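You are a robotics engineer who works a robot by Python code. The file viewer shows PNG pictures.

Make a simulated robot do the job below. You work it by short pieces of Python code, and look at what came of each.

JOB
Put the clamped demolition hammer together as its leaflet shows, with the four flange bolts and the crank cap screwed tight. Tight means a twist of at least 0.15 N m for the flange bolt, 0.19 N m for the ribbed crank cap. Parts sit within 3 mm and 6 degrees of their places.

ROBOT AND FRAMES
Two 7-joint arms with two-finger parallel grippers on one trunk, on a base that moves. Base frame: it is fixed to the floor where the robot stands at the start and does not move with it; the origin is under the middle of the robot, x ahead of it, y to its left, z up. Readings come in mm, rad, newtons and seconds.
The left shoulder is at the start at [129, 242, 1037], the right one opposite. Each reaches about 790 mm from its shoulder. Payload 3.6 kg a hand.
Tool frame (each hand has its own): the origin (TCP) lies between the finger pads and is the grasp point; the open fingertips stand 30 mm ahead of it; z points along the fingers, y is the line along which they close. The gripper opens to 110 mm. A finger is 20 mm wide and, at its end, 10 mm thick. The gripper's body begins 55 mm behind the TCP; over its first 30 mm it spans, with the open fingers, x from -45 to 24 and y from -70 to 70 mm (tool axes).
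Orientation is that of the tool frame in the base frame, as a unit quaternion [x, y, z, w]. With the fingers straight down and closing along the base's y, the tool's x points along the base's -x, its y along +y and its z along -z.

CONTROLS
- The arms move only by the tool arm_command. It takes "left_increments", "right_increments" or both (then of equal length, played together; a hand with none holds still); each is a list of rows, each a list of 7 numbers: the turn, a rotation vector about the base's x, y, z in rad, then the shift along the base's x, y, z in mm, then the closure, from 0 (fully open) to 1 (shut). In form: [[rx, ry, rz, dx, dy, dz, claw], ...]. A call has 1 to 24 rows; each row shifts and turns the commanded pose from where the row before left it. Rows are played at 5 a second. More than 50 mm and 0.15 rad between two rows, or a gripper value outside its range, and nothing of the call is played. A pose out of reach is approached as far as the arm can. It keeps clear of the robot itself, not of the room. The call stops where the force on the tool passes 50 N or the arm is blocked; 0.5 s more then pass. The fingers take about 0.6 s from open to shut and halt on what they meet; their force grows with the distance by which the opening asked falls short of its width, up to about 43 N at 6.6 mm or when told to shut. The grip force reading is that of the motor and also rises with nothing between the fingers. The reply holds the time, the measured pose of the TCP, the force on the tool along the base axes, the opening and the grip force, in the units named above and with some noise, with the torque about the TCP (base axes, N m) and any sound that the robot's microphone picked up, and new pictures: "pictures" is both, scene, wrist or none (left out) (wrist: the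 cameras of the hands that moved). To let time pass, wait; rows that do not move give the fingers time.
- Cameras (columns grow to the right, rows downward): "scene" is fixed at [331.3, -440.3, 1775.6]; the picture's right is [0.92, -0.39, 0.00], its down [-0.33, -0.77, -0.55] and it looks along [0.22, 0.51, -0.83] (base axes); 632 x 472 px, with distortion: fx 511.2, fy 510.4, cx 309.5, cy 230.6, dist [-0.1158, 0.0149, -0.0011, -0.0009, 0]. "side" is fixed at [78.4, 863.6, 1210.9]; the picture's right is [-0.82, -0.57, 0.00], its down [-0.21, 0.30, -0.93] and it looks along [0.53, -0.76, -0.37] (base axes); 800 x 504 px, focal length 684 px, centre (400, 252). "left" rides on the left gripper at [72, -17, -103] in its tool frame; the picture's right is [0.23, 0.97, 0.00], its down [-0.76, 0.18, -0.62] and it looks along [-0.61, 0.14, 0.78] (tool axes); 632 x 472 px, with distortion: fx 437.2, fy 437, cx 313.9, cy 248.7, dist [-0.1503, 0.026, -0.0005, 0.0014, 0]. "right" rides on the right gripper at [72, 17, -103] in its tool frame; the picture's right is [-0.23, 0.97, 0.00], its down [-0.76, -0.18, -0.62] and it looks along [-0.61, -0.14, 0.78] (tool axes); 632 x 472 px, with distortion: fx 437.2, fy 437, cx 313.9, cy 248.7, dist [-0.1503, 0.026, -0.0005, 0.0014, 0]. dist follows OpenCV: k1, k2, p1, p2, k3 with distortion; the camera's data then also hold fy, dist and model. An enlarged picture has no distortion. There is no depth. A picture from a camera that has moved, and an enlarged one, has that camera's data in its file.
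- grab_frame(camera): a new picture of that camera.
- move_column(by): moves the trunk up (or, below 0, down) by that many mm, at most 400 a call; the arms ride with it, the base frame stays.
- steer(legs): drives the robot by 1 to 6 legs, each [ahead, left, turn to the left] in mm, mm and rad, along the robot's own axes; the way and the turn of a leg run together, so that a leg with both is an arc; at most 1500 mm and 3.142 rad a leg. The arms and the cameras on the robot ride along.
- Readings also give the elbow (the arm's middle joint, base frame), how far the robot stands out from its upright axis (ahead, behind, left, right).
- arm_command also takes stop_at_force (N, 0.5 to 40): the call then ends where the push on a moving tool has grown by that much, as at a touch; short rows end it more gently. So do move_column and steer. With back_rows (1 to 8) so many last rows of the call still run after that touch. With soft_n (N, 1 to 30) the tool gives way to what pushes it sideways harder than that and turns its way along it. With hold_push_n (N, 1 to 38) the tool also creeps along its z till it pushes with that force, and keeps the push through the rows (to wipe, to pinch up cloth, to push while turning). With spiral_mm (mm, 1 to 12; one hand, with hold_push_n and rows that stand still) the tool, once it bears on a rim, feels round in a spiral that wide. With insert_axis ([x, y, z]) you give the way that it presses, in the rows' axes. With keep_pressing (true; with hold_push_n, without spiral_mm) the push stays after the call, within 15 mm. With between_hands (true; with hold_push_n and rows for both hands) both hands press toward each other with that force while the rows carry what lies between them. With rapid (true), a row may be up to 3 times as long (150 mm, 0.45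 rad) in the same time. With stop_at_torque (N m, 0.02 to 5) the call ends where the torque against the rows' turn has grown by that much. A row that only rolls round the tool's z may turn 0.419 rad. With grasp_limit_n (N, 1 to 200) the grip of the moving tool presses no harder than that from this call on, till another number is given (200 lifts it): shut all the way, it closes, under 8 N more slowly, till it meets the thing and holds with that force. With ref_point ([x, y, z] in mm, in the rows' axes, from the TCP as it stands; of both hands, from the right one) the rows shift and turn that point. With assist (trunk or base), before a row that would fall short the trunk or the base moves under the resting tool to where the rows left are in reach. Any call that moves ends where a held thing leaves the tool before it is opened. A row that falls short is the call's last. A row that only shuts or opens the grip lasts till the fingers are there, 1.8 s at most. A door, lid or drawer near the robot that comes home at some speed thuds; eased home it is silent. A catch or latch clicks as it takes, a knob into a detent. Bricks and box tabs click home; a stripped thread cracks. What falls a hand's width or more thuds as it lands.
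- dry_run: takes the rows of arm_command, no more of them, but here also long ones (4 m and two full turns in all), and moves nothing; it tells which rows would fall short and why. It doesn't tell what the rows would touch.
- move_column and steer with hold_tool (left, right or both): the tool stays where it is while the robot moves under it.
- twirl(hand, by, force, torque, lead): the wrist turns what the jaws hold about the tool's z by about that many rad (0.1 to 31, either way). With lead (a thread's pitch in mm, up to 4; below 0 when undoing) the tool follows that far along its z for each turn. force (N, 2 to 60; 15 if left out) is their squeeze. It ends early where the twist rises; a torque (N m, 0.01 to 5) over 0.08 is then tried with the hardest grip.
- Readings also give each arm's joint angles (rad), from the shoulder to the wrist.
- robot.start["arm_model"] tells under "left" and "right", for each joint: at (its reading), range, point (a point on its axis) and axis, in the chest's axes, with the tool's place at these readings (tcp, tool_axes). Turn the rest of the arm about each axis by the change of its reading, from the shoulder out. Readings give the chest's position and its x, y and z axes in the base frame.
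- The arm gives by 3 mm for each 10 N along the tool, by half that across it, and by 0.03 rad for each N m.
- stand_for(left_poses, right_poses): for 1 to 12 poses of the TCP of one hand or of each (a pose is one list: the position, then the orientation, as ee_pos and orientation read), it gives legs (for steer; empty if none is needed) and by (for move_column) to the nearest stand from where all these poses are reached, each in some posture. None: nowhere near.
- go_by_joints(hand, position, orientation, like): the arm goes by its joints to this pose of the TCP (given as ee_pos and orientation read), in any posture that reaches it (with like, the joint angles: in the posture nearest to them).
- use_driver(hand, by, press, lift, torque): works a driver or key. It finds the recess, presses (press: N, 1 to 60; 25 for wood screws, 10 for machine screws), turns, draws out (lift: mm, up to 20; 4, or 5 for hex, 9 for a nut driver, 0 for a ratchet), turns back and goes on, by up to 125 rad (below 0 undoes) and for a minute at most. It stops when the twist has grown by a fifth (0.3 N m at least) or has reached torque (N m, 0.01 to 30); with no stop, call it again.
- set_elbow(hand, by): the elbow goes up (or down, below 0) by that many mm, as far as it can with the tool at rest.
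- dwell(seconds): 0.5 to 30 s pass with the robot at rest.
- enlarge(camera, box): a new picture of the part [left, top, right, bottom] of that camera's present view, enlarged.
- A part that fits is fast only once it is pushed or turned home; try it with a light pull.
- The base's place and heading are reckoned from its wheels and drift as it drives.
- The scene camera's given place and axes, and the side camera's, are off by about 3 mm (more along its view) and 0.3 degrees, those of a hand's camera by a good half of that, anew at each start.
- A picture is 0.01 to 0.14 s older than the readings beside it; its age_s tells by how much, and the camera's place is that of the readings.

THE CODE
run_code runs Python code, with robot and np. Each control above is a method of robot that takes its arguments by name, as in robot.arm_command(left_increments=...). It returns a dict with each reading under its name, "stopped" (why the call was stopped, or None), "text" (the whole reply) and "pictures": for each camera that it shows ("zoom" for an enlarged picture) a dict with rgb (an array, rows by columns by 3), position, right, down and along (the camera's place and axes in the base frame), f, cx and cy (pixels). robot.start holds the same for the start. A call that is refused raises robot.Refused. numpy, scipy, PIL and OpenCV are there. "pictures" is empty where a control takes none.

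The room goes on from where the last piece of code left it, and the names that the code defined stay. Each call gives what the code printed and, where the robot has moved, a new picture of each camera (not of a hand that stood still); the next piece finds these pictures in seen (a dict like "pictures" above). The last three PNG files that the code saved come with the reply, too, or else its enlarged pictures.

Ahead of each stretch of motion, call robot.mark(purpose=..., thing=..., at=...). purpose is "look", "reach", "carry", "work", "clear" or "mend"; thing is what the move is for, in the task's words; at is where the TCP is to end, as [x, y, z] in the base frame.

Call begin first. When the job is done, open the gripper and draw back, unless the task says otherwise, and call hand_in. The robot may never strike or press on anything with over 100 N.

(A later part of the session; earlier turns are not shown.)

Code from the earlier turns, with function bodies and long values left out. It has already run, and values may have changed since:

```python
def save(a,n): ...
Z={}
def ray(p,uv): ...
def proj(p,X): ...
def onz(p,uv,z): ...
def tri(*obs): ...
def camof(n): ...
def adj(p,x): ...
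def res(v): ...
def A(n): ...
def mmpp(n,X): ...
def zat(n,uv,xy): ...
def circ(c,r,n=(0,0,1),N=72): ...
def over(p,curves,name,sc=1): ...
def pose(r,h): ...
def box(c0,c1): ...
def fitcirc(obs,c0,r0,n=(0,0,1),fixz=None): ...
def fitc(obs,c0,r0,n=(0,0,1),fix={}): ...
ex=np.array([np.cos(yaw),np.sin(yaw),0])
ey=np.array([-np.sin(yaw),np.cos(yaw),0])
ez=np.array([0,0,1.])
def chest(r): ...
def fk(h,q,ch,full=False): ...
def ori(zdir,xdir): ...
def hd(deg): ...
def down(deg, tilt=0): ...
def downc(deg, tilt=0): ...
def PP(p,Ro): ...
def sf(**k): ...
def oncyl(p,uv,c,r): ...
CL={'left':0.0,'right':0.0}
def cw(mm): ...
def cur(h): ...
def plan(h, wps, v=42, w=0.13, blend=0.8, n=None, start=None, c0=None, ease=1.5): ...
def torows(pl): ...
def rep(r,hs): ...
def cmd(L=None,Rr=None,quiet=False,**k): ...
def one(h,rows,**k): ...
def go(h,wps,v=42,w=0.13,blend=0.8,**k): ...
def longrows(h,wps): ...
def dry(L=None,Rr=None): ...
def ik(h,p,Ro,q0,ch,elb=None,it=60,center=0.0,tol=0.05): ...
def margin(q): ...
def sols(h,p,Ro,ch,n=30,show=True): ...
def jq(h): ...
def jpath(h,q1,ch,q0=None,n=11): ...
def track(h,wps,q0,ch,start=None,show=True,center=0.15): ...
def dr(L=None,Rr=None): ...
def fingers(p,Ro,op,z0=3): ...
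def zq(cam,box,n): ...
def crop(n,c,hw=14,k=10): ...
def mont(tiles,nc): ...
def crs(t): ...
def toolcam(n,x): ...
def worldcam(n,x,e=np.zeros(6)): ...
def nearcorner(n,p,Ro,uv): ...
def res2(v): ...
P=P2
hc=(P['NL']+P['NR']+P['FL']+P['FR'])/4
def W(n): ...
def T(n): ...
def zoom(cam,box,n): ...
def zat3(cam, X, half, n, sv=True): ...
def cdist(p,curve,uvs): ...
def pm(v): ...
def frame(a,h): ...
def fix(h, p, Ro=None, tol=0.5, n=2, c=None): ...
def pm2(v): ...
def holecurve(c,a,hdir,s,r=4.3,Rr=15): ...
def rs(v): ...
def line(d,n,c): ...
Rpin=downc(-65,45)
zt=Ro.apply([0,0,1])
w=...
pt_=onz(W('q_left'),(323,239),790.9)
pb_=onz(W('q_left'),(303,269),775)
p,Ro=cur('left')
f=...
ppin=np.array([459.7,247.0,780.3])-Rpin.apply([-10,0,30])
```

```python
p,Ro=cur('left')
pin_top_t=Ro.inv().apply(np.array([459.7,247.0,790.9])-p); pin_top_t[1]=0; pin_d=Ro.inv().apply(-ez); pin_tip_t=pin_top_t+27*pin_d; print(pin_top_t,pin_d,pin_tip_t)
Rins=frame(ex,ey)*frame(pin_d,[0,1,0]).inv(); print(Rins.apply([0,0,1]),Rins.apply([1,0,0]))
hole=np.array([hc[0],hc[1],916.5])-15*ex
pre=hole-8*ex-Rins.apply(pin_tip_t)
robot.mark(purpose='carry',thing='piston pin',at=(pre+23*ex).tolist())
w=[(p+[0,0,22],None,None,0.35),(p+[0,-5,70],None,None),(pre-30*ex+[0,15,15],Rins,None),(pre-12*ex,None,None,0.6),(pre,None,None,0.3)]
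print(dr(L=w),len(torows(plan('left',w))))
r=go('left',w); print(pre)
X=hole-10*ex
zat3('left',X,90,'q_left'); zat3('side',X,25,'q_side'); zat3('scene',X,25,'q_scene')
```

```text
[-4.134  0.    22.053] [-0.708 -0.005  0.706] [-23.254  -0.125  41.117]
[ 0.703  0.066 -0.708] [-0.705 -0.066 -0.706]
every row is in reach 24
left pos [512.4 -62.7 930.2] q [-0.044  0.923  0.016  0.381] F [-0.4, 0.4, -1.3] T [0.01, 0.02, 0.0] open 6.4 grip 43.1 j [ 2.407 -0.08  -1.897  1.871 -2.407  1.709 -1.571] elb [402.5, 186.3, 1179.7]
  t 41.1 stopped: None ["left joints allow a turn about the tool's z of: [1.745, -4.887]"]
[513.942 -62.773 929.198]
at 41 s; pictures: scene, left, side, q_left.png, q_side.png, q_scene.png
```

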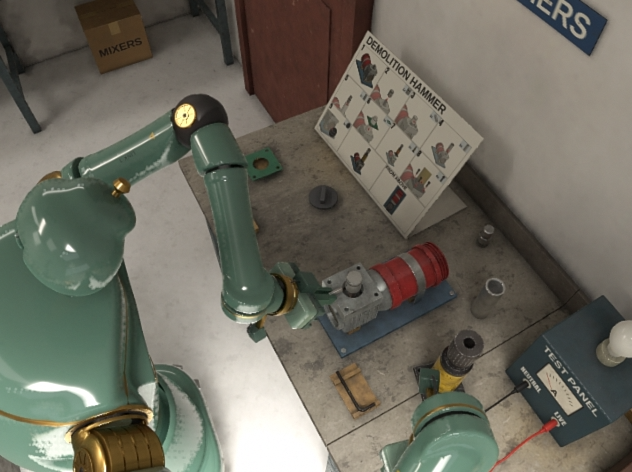

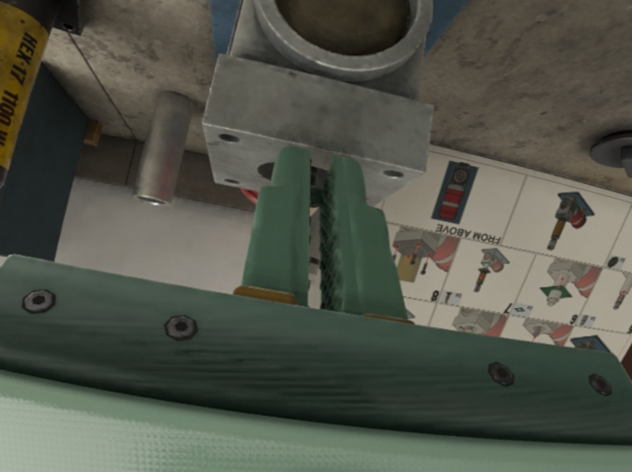

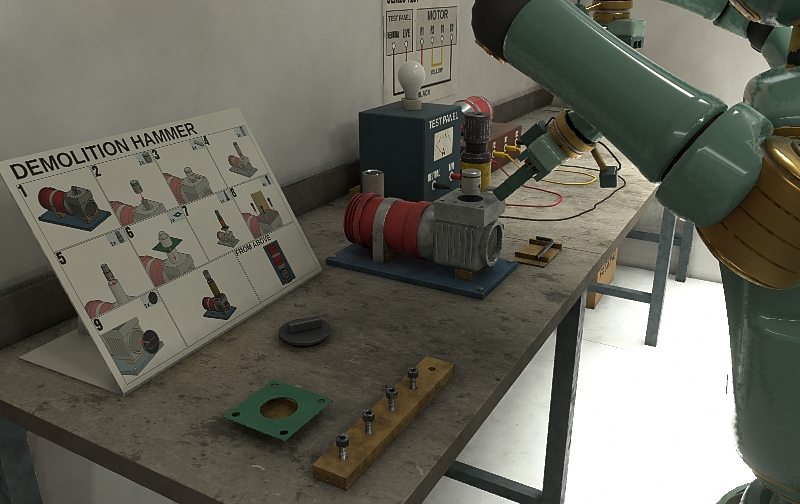

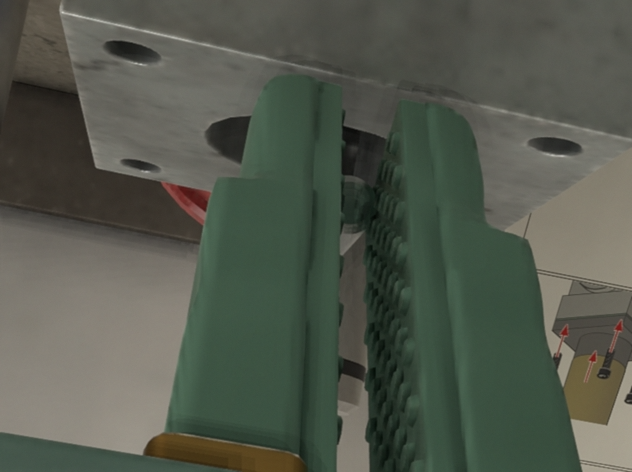

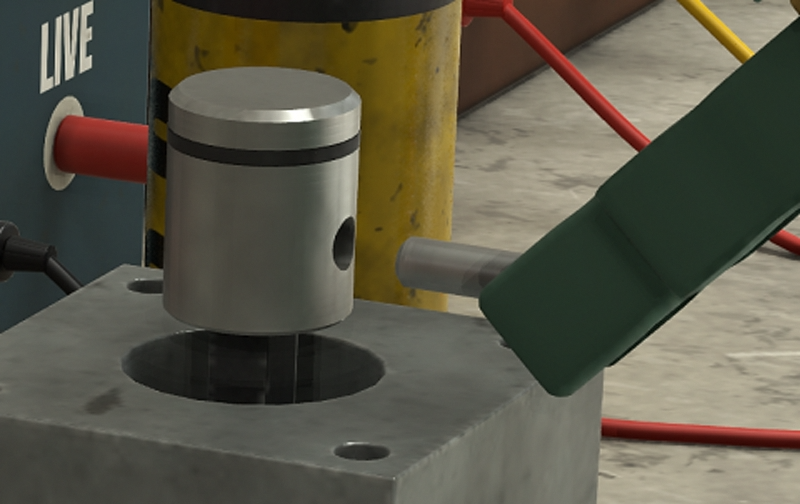

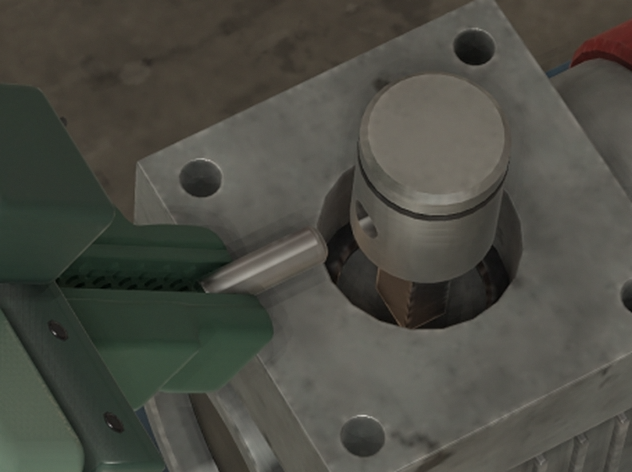

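```python
def edges(obs,c,a,rad):
    r=[]
    for cam,uvs in obs:
        for uv in uvs:
            o,d=ray(cam,uv); n=np.cross(d,a); n/=np.linalg.norm(n); r.append((abs((c-o)@n)-rad)/(np.linalg.norm(c-o)/cam['f']))
    return r
zat3('side',hole-8*ex,15,'z_side'); zat3('scene',hole-8*ex,14,'z_scene')
p,Ro=cur('left'); tip=p+Ro.apply(pin_tip_t); d=Ro.apply(pin_d); print('hand says',(tip-hole)@ex,(tip-hole)@ey,(tip-hole)[2],d@ey,d[2])
for n in('z_side','z_scene'):
    cam=W(n); vdir=hole-cam['position']; s_=np.cross(vdir,ex); s_/=np.linalg.norm(s_)
    over(cam,[holecurve(np.array([hc[0],hc[1],916.5]),-ez,-ex,0,4.1,15.1),np.array([hole+4*s_,hole+4*s_-30*ex]),np.array([hole-4*s_,hole-4*s_-30*ex]),circ(tip-1*d,4,d)],n)
```

```text
hand says -9.544116598412089 0.1726458129071208 0.9505154575570032 0.0003123971186907182 -0.0011221919481306584
at 41 s; pictures: z_side.png, z_scene.png
```

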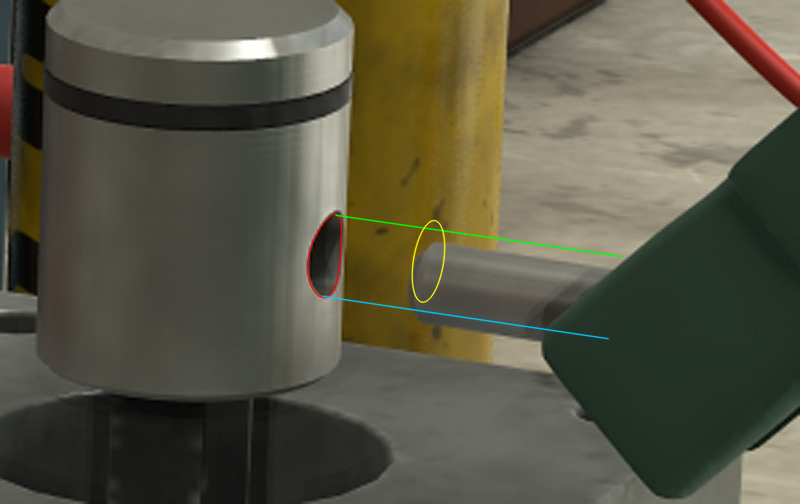

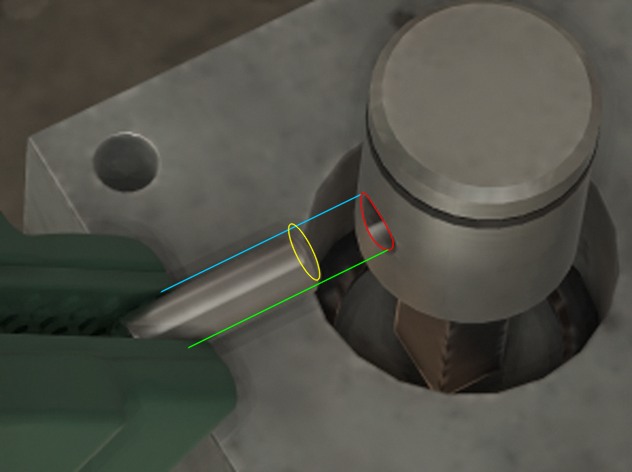

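```python
r=cmd(L=line(7*ex+[0,0,1.2],2,1.0))
def pinview():
    zat3('side',hole-8*ex,15,'z_side'); zat3('scene',hole-8*ex,14,'z_scene')
    for n in('z_side','z_scene'):
        cam=W(n); vdir=hole-cam['position']; s_=np.cross(vdir,ex); s_/=np.linalg.norm(s_)
        over(cam,[np.array([hole+4*s_,hole+4*s_-30*ex]),np.array([hole-4*s_,hole-4*s_-30*ex])],n)
pinview()
```

```text
left pos [520.7 -60.9 930.5] q [-0.044  0.923  0.016  0.382] F [-0.3, -0.6, -0.3] T [0.04, -0.03, -0.03] open 6.4 grip 43.4 j [ 2.405 -0.072 -1.901  1.852 -2.403  1.695 -1.588] elb [402.3, 192.8, 1179.1]
  t 41.9 stopped: None ["left joints allow a turn about the tool's z of: [1.745, -4.887]"]
at 42 s; pictures: scene, left, side, z_side.png, z_scene.png
```

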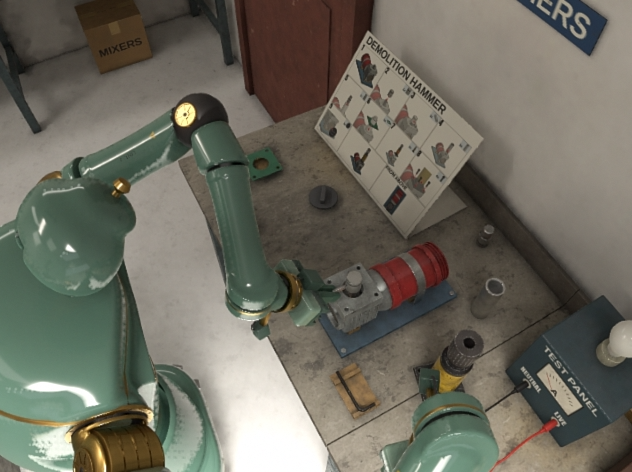

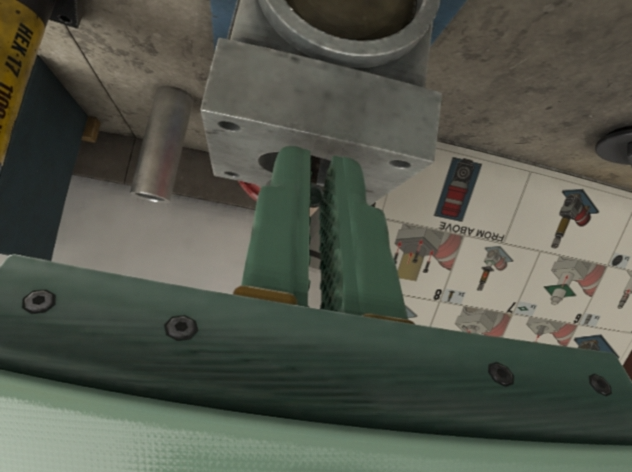

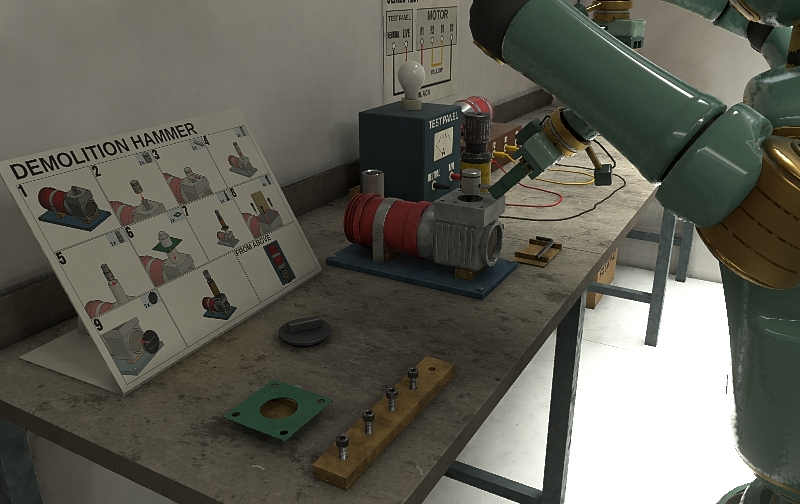

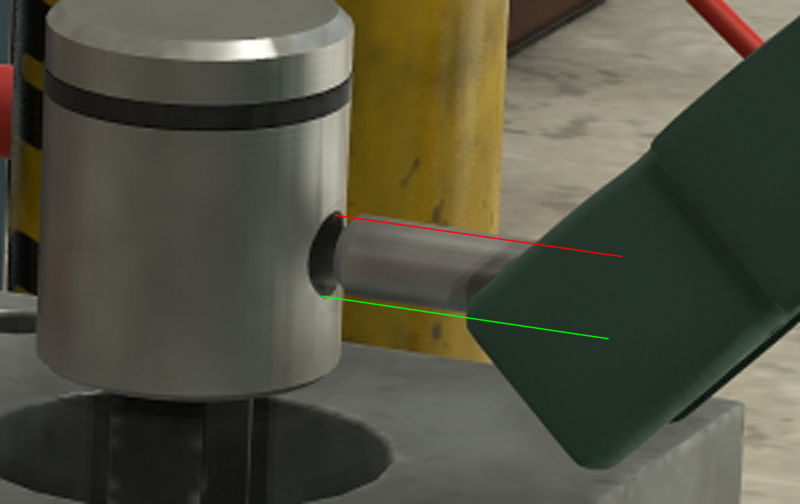

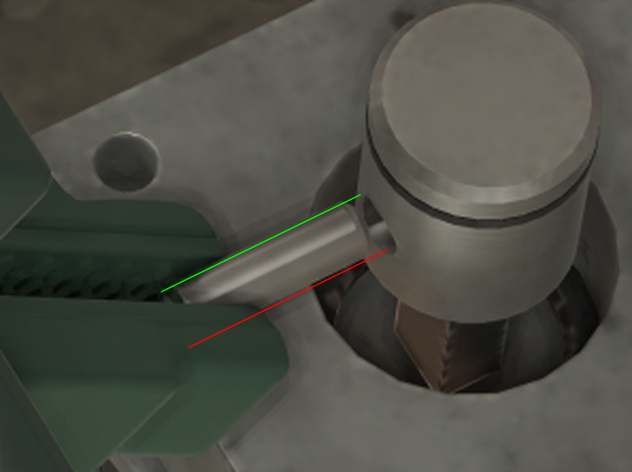

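```python
r=cmd(L=line(1.5*ex+0.45*ey+[0,0,-0.35],1,1.0)+line(15*ex,8,1.0),stop_at_force=8)
pinview()
```

```text
left pos [524.7 -60.  930.2] q [-0.044  0.923  0.016  0.381] F [-3.4, -1.1, -1.4] T [-0.04, 0.08, -0.01] open 6.4 grip 43.4 j [ 2.4   -0.065 -1.906  1.847 -2.402  1.684 -1.592] elb [403.2, 194.2, 1180.0]
  t 43.5 stopped: stopped in row 6 (left hand): the force on the tool changed by as much as was asked; the commanded pose now lies on the row's line, as far along as the tool got ["left joints allow a turn about the tool's z of: [1.745, -4.887]", "stopped in row 6 (left hand): the force on the tool changed by as much as was asked; the commanded pose now lies on the row's line, as far along as the tool got"]
at 44 s; pictures: scene, left, side, z_side.png, z_scene.png
```

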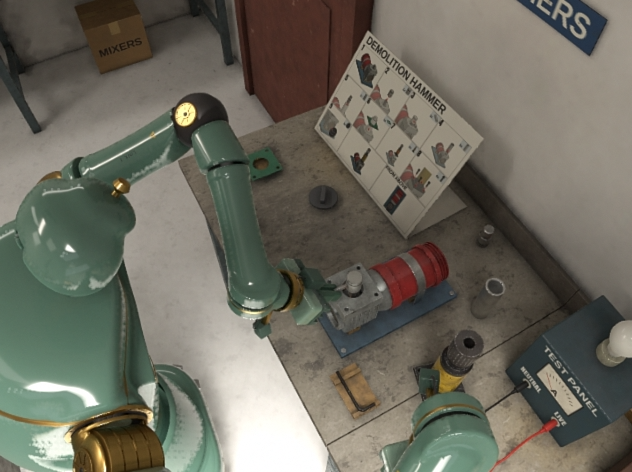

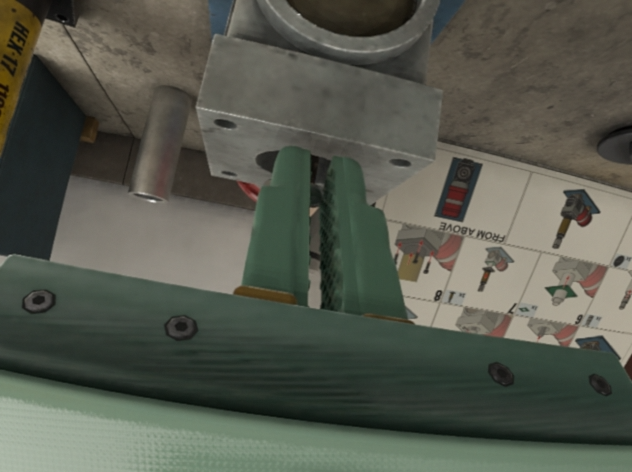

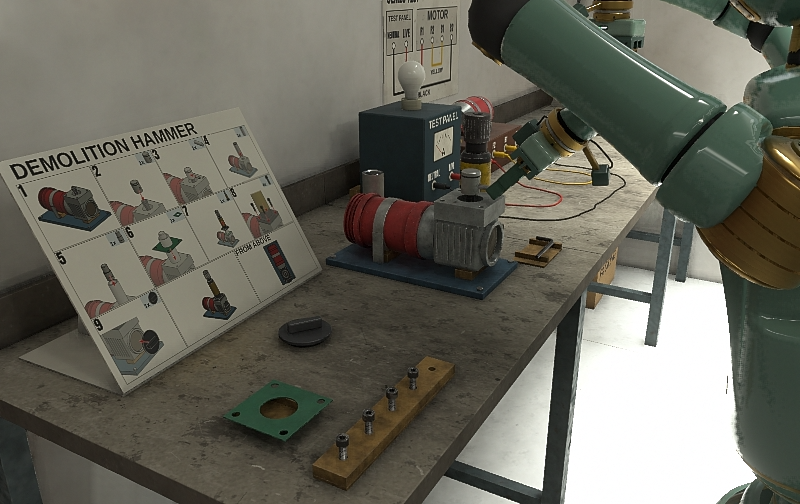

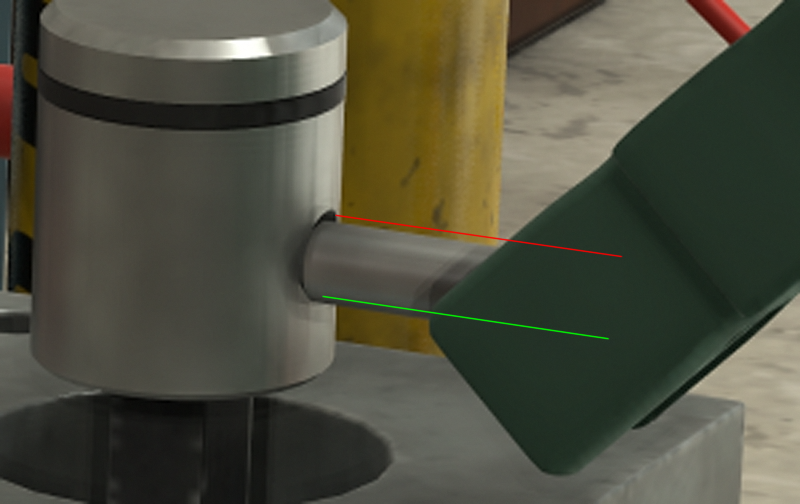

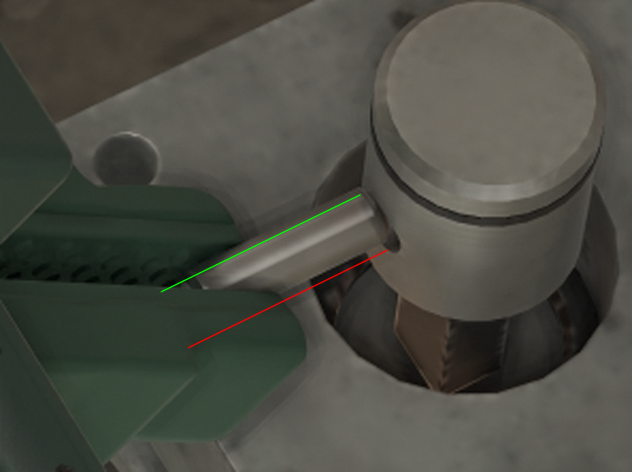

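```python
robot.mark(purpose='work',thing='piston pin',at=(cur('left')[0]+14*ex).tolist())
r=cmd(L=line(-1.2*ex-0.8*ey+[0,0,0.35],1,1.0))
pinview()
```

```text
left pos [524.2 -61.7 931.1] q [-0.045  0.923  0.016  0.382] F [0.1, -0.3, -0.4] T [-0.01, -0.02, 0.0] open 6.4 grip 43.0 j [ 2.402 -0.07  -1.906  1.843 -2.402  1.688 -1.592] elb [404.1, 193.4, 1179.9]
  t 44.0 stopped: None ["left joints allow a turn about the tool's z of: [1.745, -4.887]"]
at 44 s; pictures: scene, side, z_side.png, z_scene.png
```

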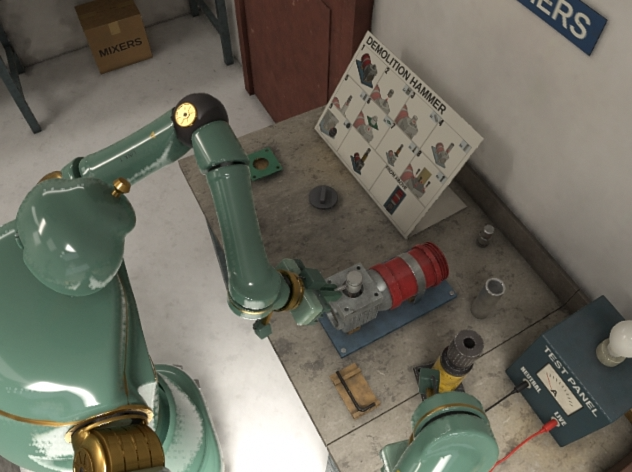

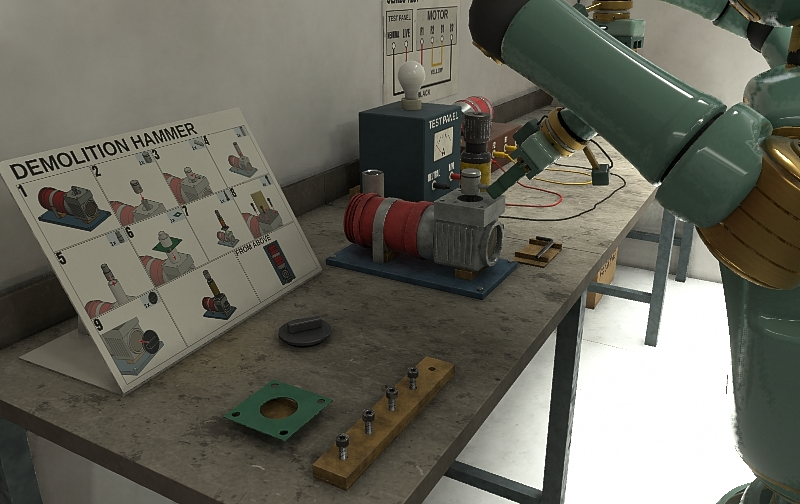

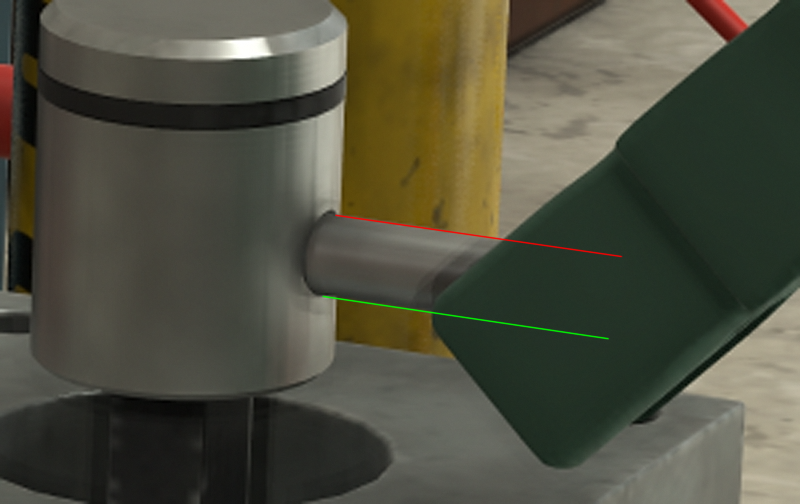

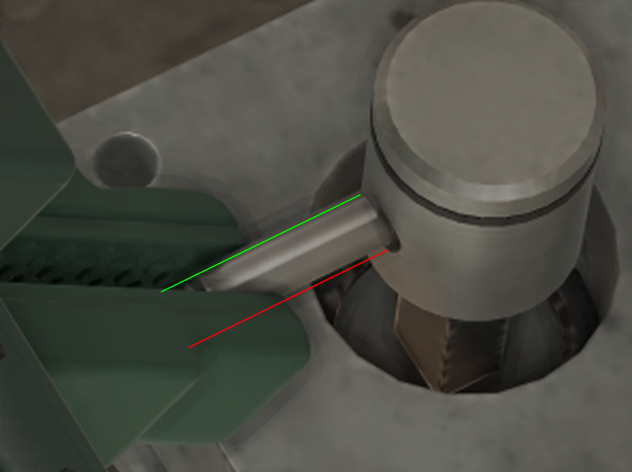

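```python
r=cmd(L=[[0]*6+[1.0]]*4,hold_push_n=8,spiral_mm=1.5,insert_axis=ex.tolist())
pinview()
```

```text
left pos [540.9 -59.4 930.2] q [-0.042  0.924  0.013  0.379] F [-8.0, -3.9, 1.3] T [-0.07, 0.09, -0.13] open 6.4 grip 43.0 j [ 2.409 -0.059 -1.939  1.801 -2.363  1.609 -1.604] elb [402.2, 196.8, 1183.8]
  t 62.5 stopped: None ["left joints allow a turn about the tool's z of: [1.571, -4.887]", 'the left tool went since the first touch: [0.1, 0.3, -0.4]']
at 62 s; pictures: scene, left, side, z_side.png, z_scene.png
```

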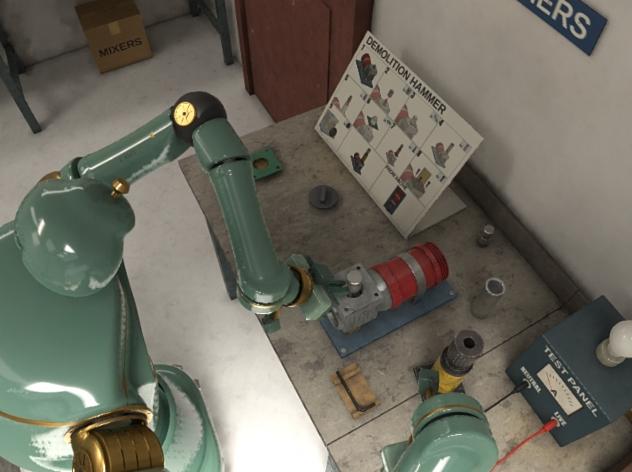

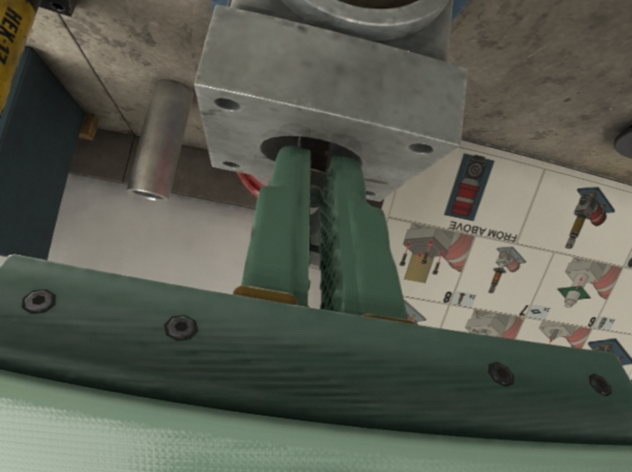

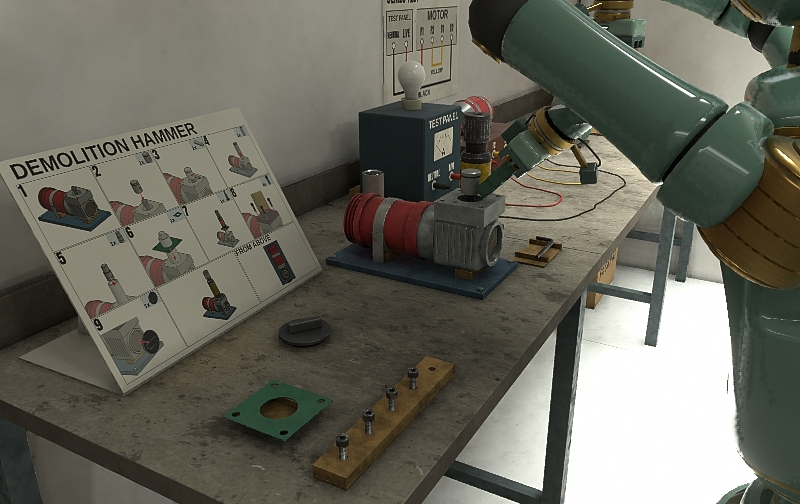

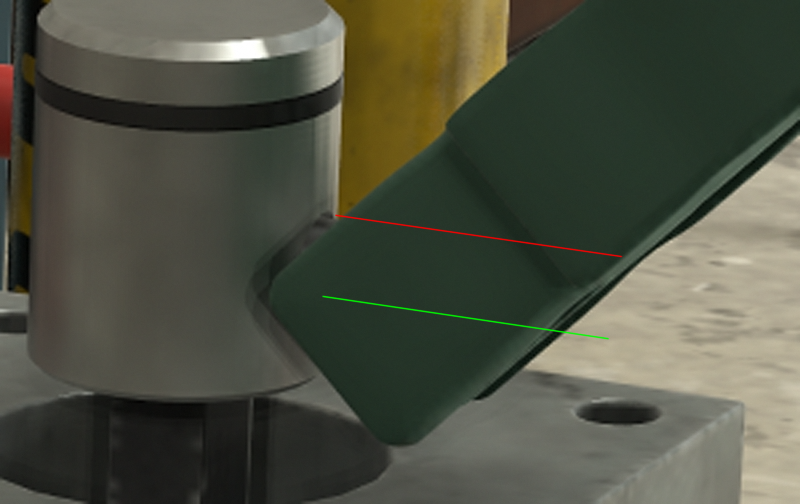

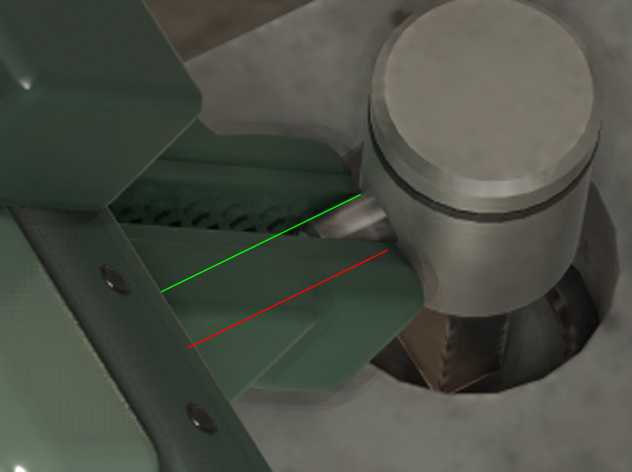

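```python
r=cmd(L=line(-1.2*ex-0.4*ey,1,cw(16))+[[0]*6+[cw(16)]]+line(-16*ex,2,cw(16))+[[0]*6+[cw(0.5)]],quiet=False)
pinview()
```

```text
left pos [528.1 -58.5 930.2] q [-0.041  0.924  0.016  0.38 ] F [0.2, -0.4, 0.3] T [0.03, 0.02, -0.03] open 0.0 grip 31.1 j [ 2.429 -0.068 -1.934  1.845 -2.363  1.634 -1.574] elb [399.2, 194.3, 1187.0]
  t 64.1 stopped: None ["left joints allow a turn about the tool's z of: [1.745, -4.887]"]
at 64 s; pictures: scene, left, side, z_side.png, z_scene.png
```

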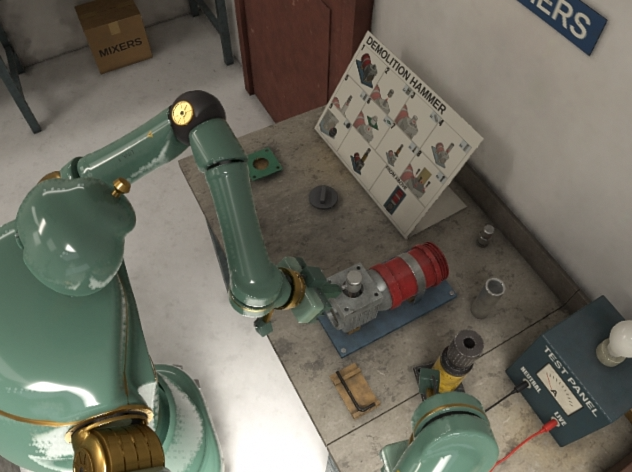

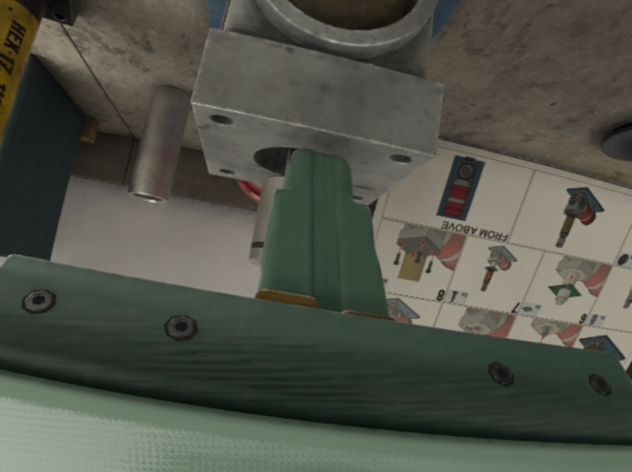

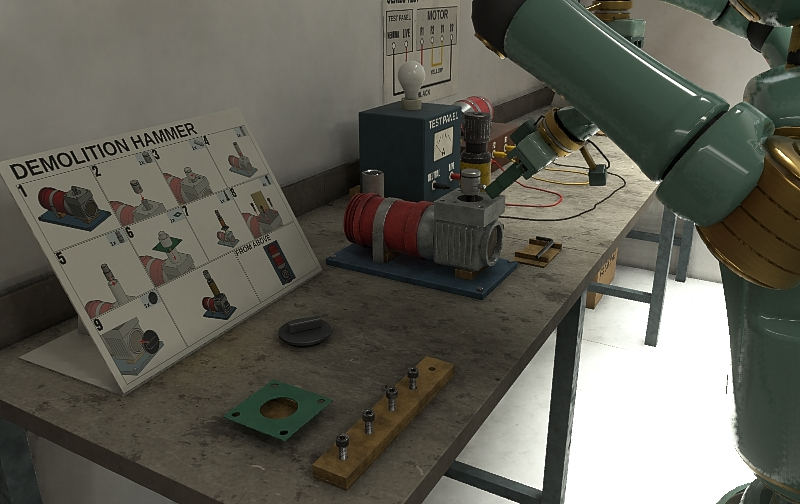

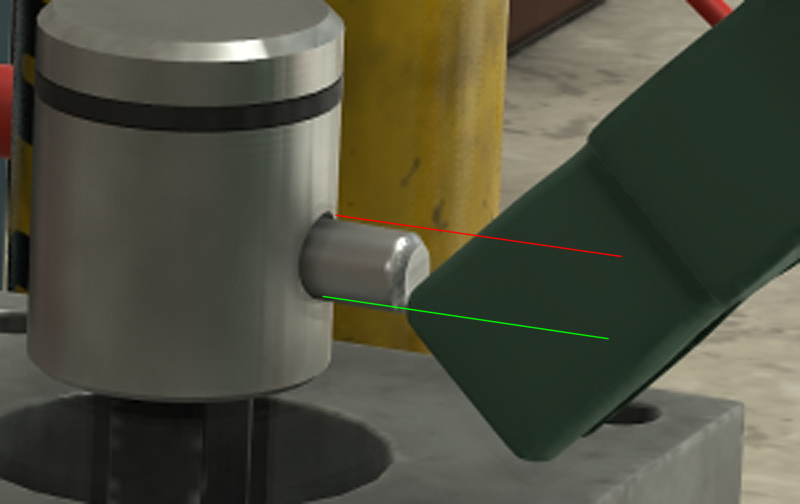

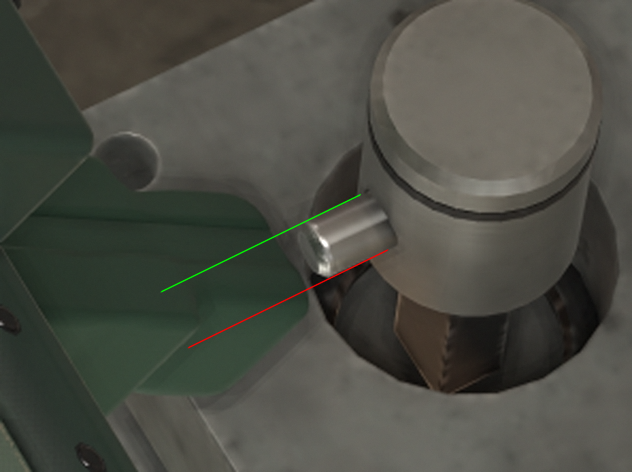

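```python
r=cmd(L=line(20*ex,8,CL['left']),stop_at_force=12)
pinview()
```

```text
left pos [541.9 -58.6 930.9] q [-0.04   0.925  0.016  0.378] F [-11.5, 2.0, -0.6] T [0.04, 0.16, 0.03] open 0.0 grip 31.8 j [ 2.412 -0.061 -1.944  1.791 -2.351  1.602 -1.616] elb [402.7, 194.3, 1182.9]
  t 66.1 stopped: None ["left joints allow a turn about the tool's z of: [1.571, -4.887]"]
at 66 s; pictures: scene, left, side, z_side.png, z_scene.png
```

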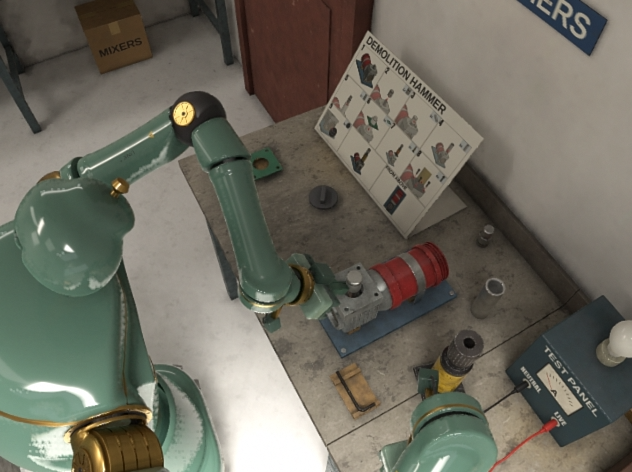

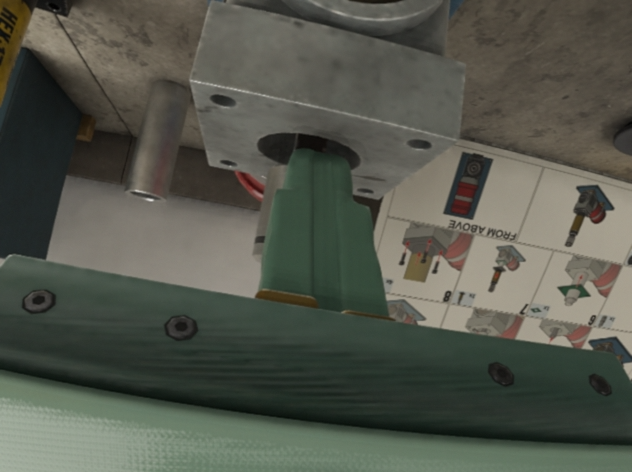

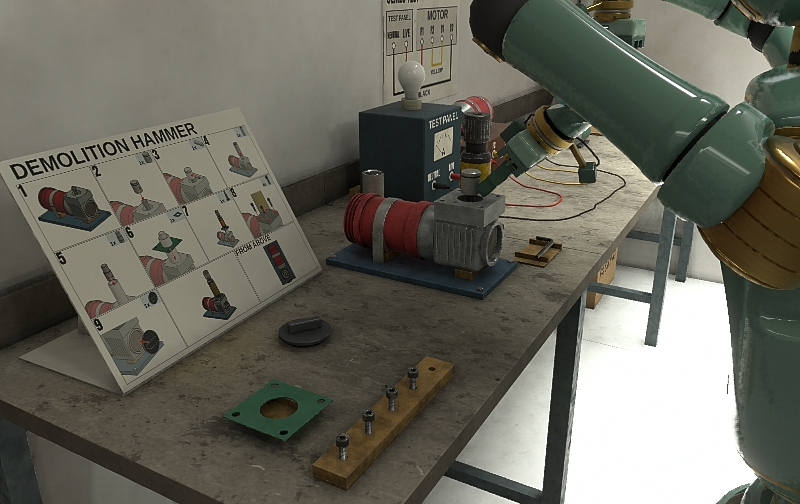

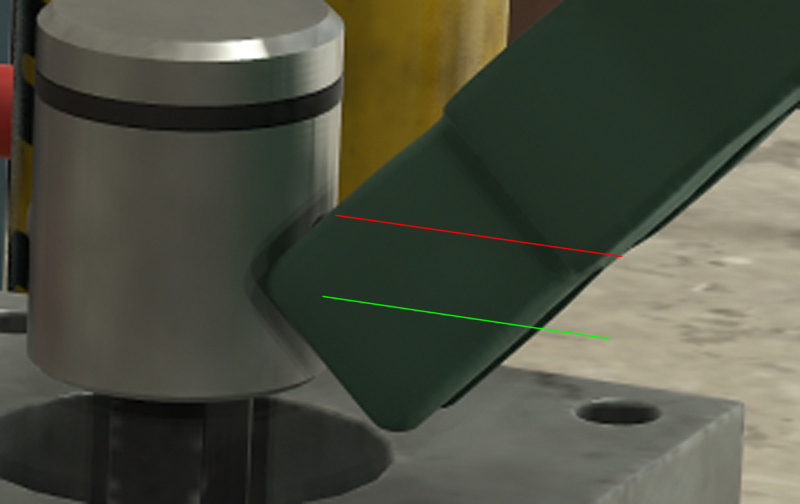

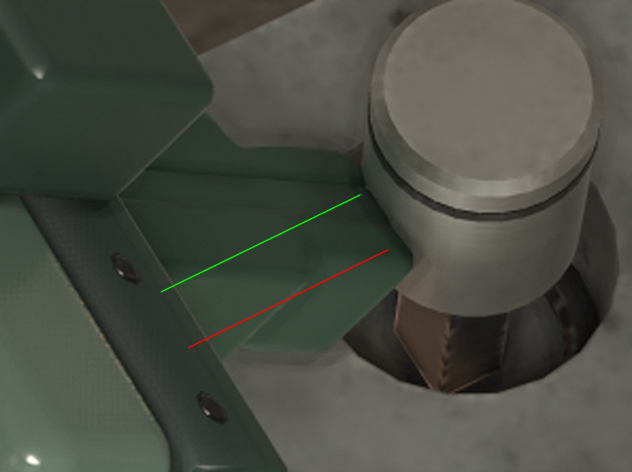

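```python
p,Ro=cur('left')
robot.mark(purpose='clear',thing='piston pin',at=(p-35*ex+[0,0,12]).tolist())
r=go('left',[(p-35*ex+[0,0,12],None,cw(30))],v=25)
zat3('side',hole+5*ex,15,'z_side'); zat3('scene',hole+5*ex,14,'z_scene'); zat3('left',hole,55,'z_left')
```

```text
left pos [511.1 -59.7 940.6] q [-0.041  0.923  0.018  0.382] F [0.4, 0.1, 0.0] T [-0.03, 0.0, -0.06] open 30.2 grip 0.0 j [ 2.47  -0.08  -1.908  1.871 -2.33   1.662 -1.567] elb [392.4, 188.6, 1198.0]
  t 67.2 stopped: None ["left joints allow a turn about the tool's z of: [1.571, -4.887]"]
at 67 s; pictures: scene, left, side, z_side.png, z_scene.png, z_left.png
```

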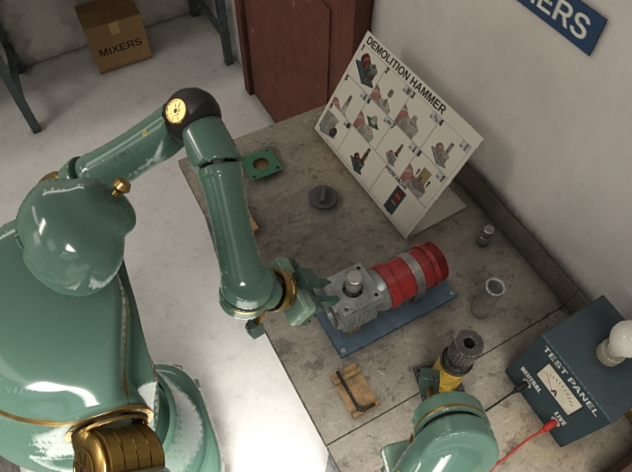

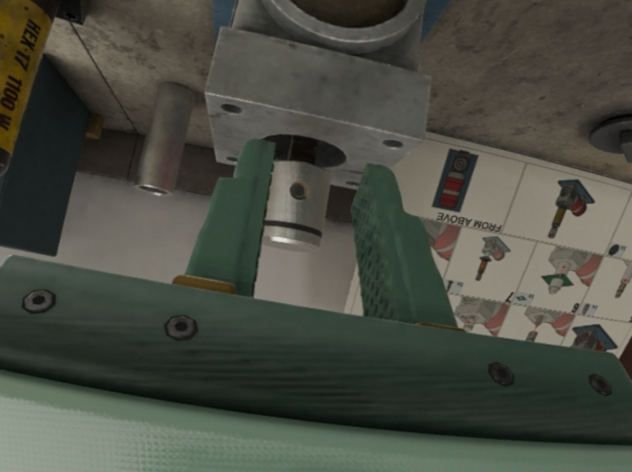

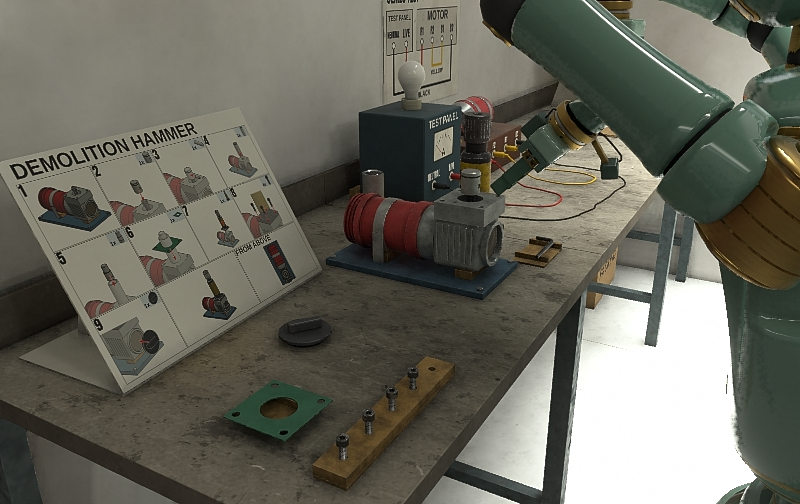

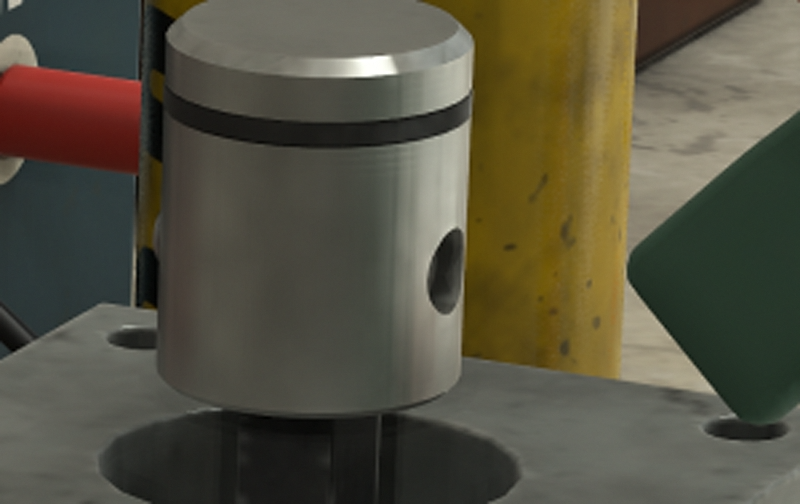

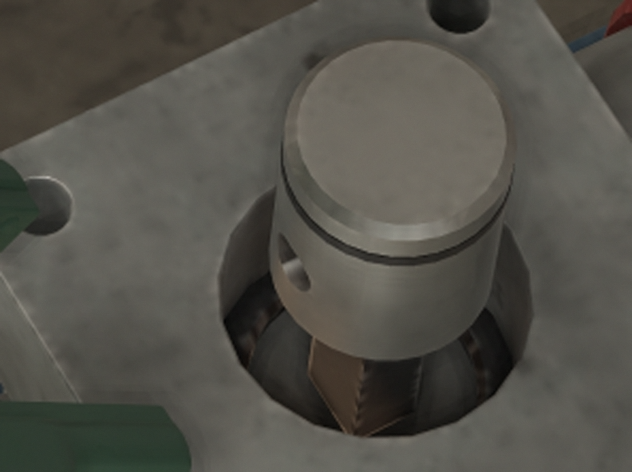

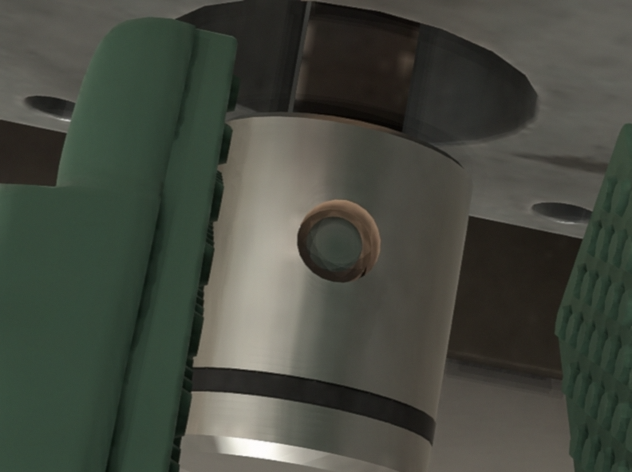

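```python
cz=np.array([hc[0],hc[1],916.5])
zat3('side',cz+14*ex,7,'z2_side'); zat3('left',hole,22,'z2_left')
f=fitc([(W('z_scene'),[(298,135),(400,41),(507,135),(402,222),(330,68),(475,68),(478,196),(330,197)])],[hc[0],hc[1],939.3],13.5,fix={2:939.3}); print(f,(f[0][:3]-hc)@ex,(f[0][:3]-hc)@ey)
print(edges([(W('z_side'),[(166,60),(158,350),(474,60),(462,370)])],cz,ez,15.0))
im=Z['z2_side']['rgb']; save(np.clip(im*1.8,0,255).astype(np.uint8),'z2_side.png')
im=Z['z2_left']['rgb']; save(np.clip(im*1.8,0,255).astype(np.uint8),'z2_left.png')
over(W('z2_side'),[circ(cz+15*ex,3,ex),circ(cz+14*ex,4,ex)],'o1')
```

```text
(array([582.811, -56.526, 939.3  ,  13.326]), np.float64(1.6687360527078383)) 0.6527715446477113 0.03885165588181091
[np.float64(3.7298111470094795), np.float64(2.4331048650008307), np.float64(-3.628855717792672), np.float64(-2.4293071563558093)]
at 67 s; pictures: z2_side.png, z2_left.png, o1.png
```

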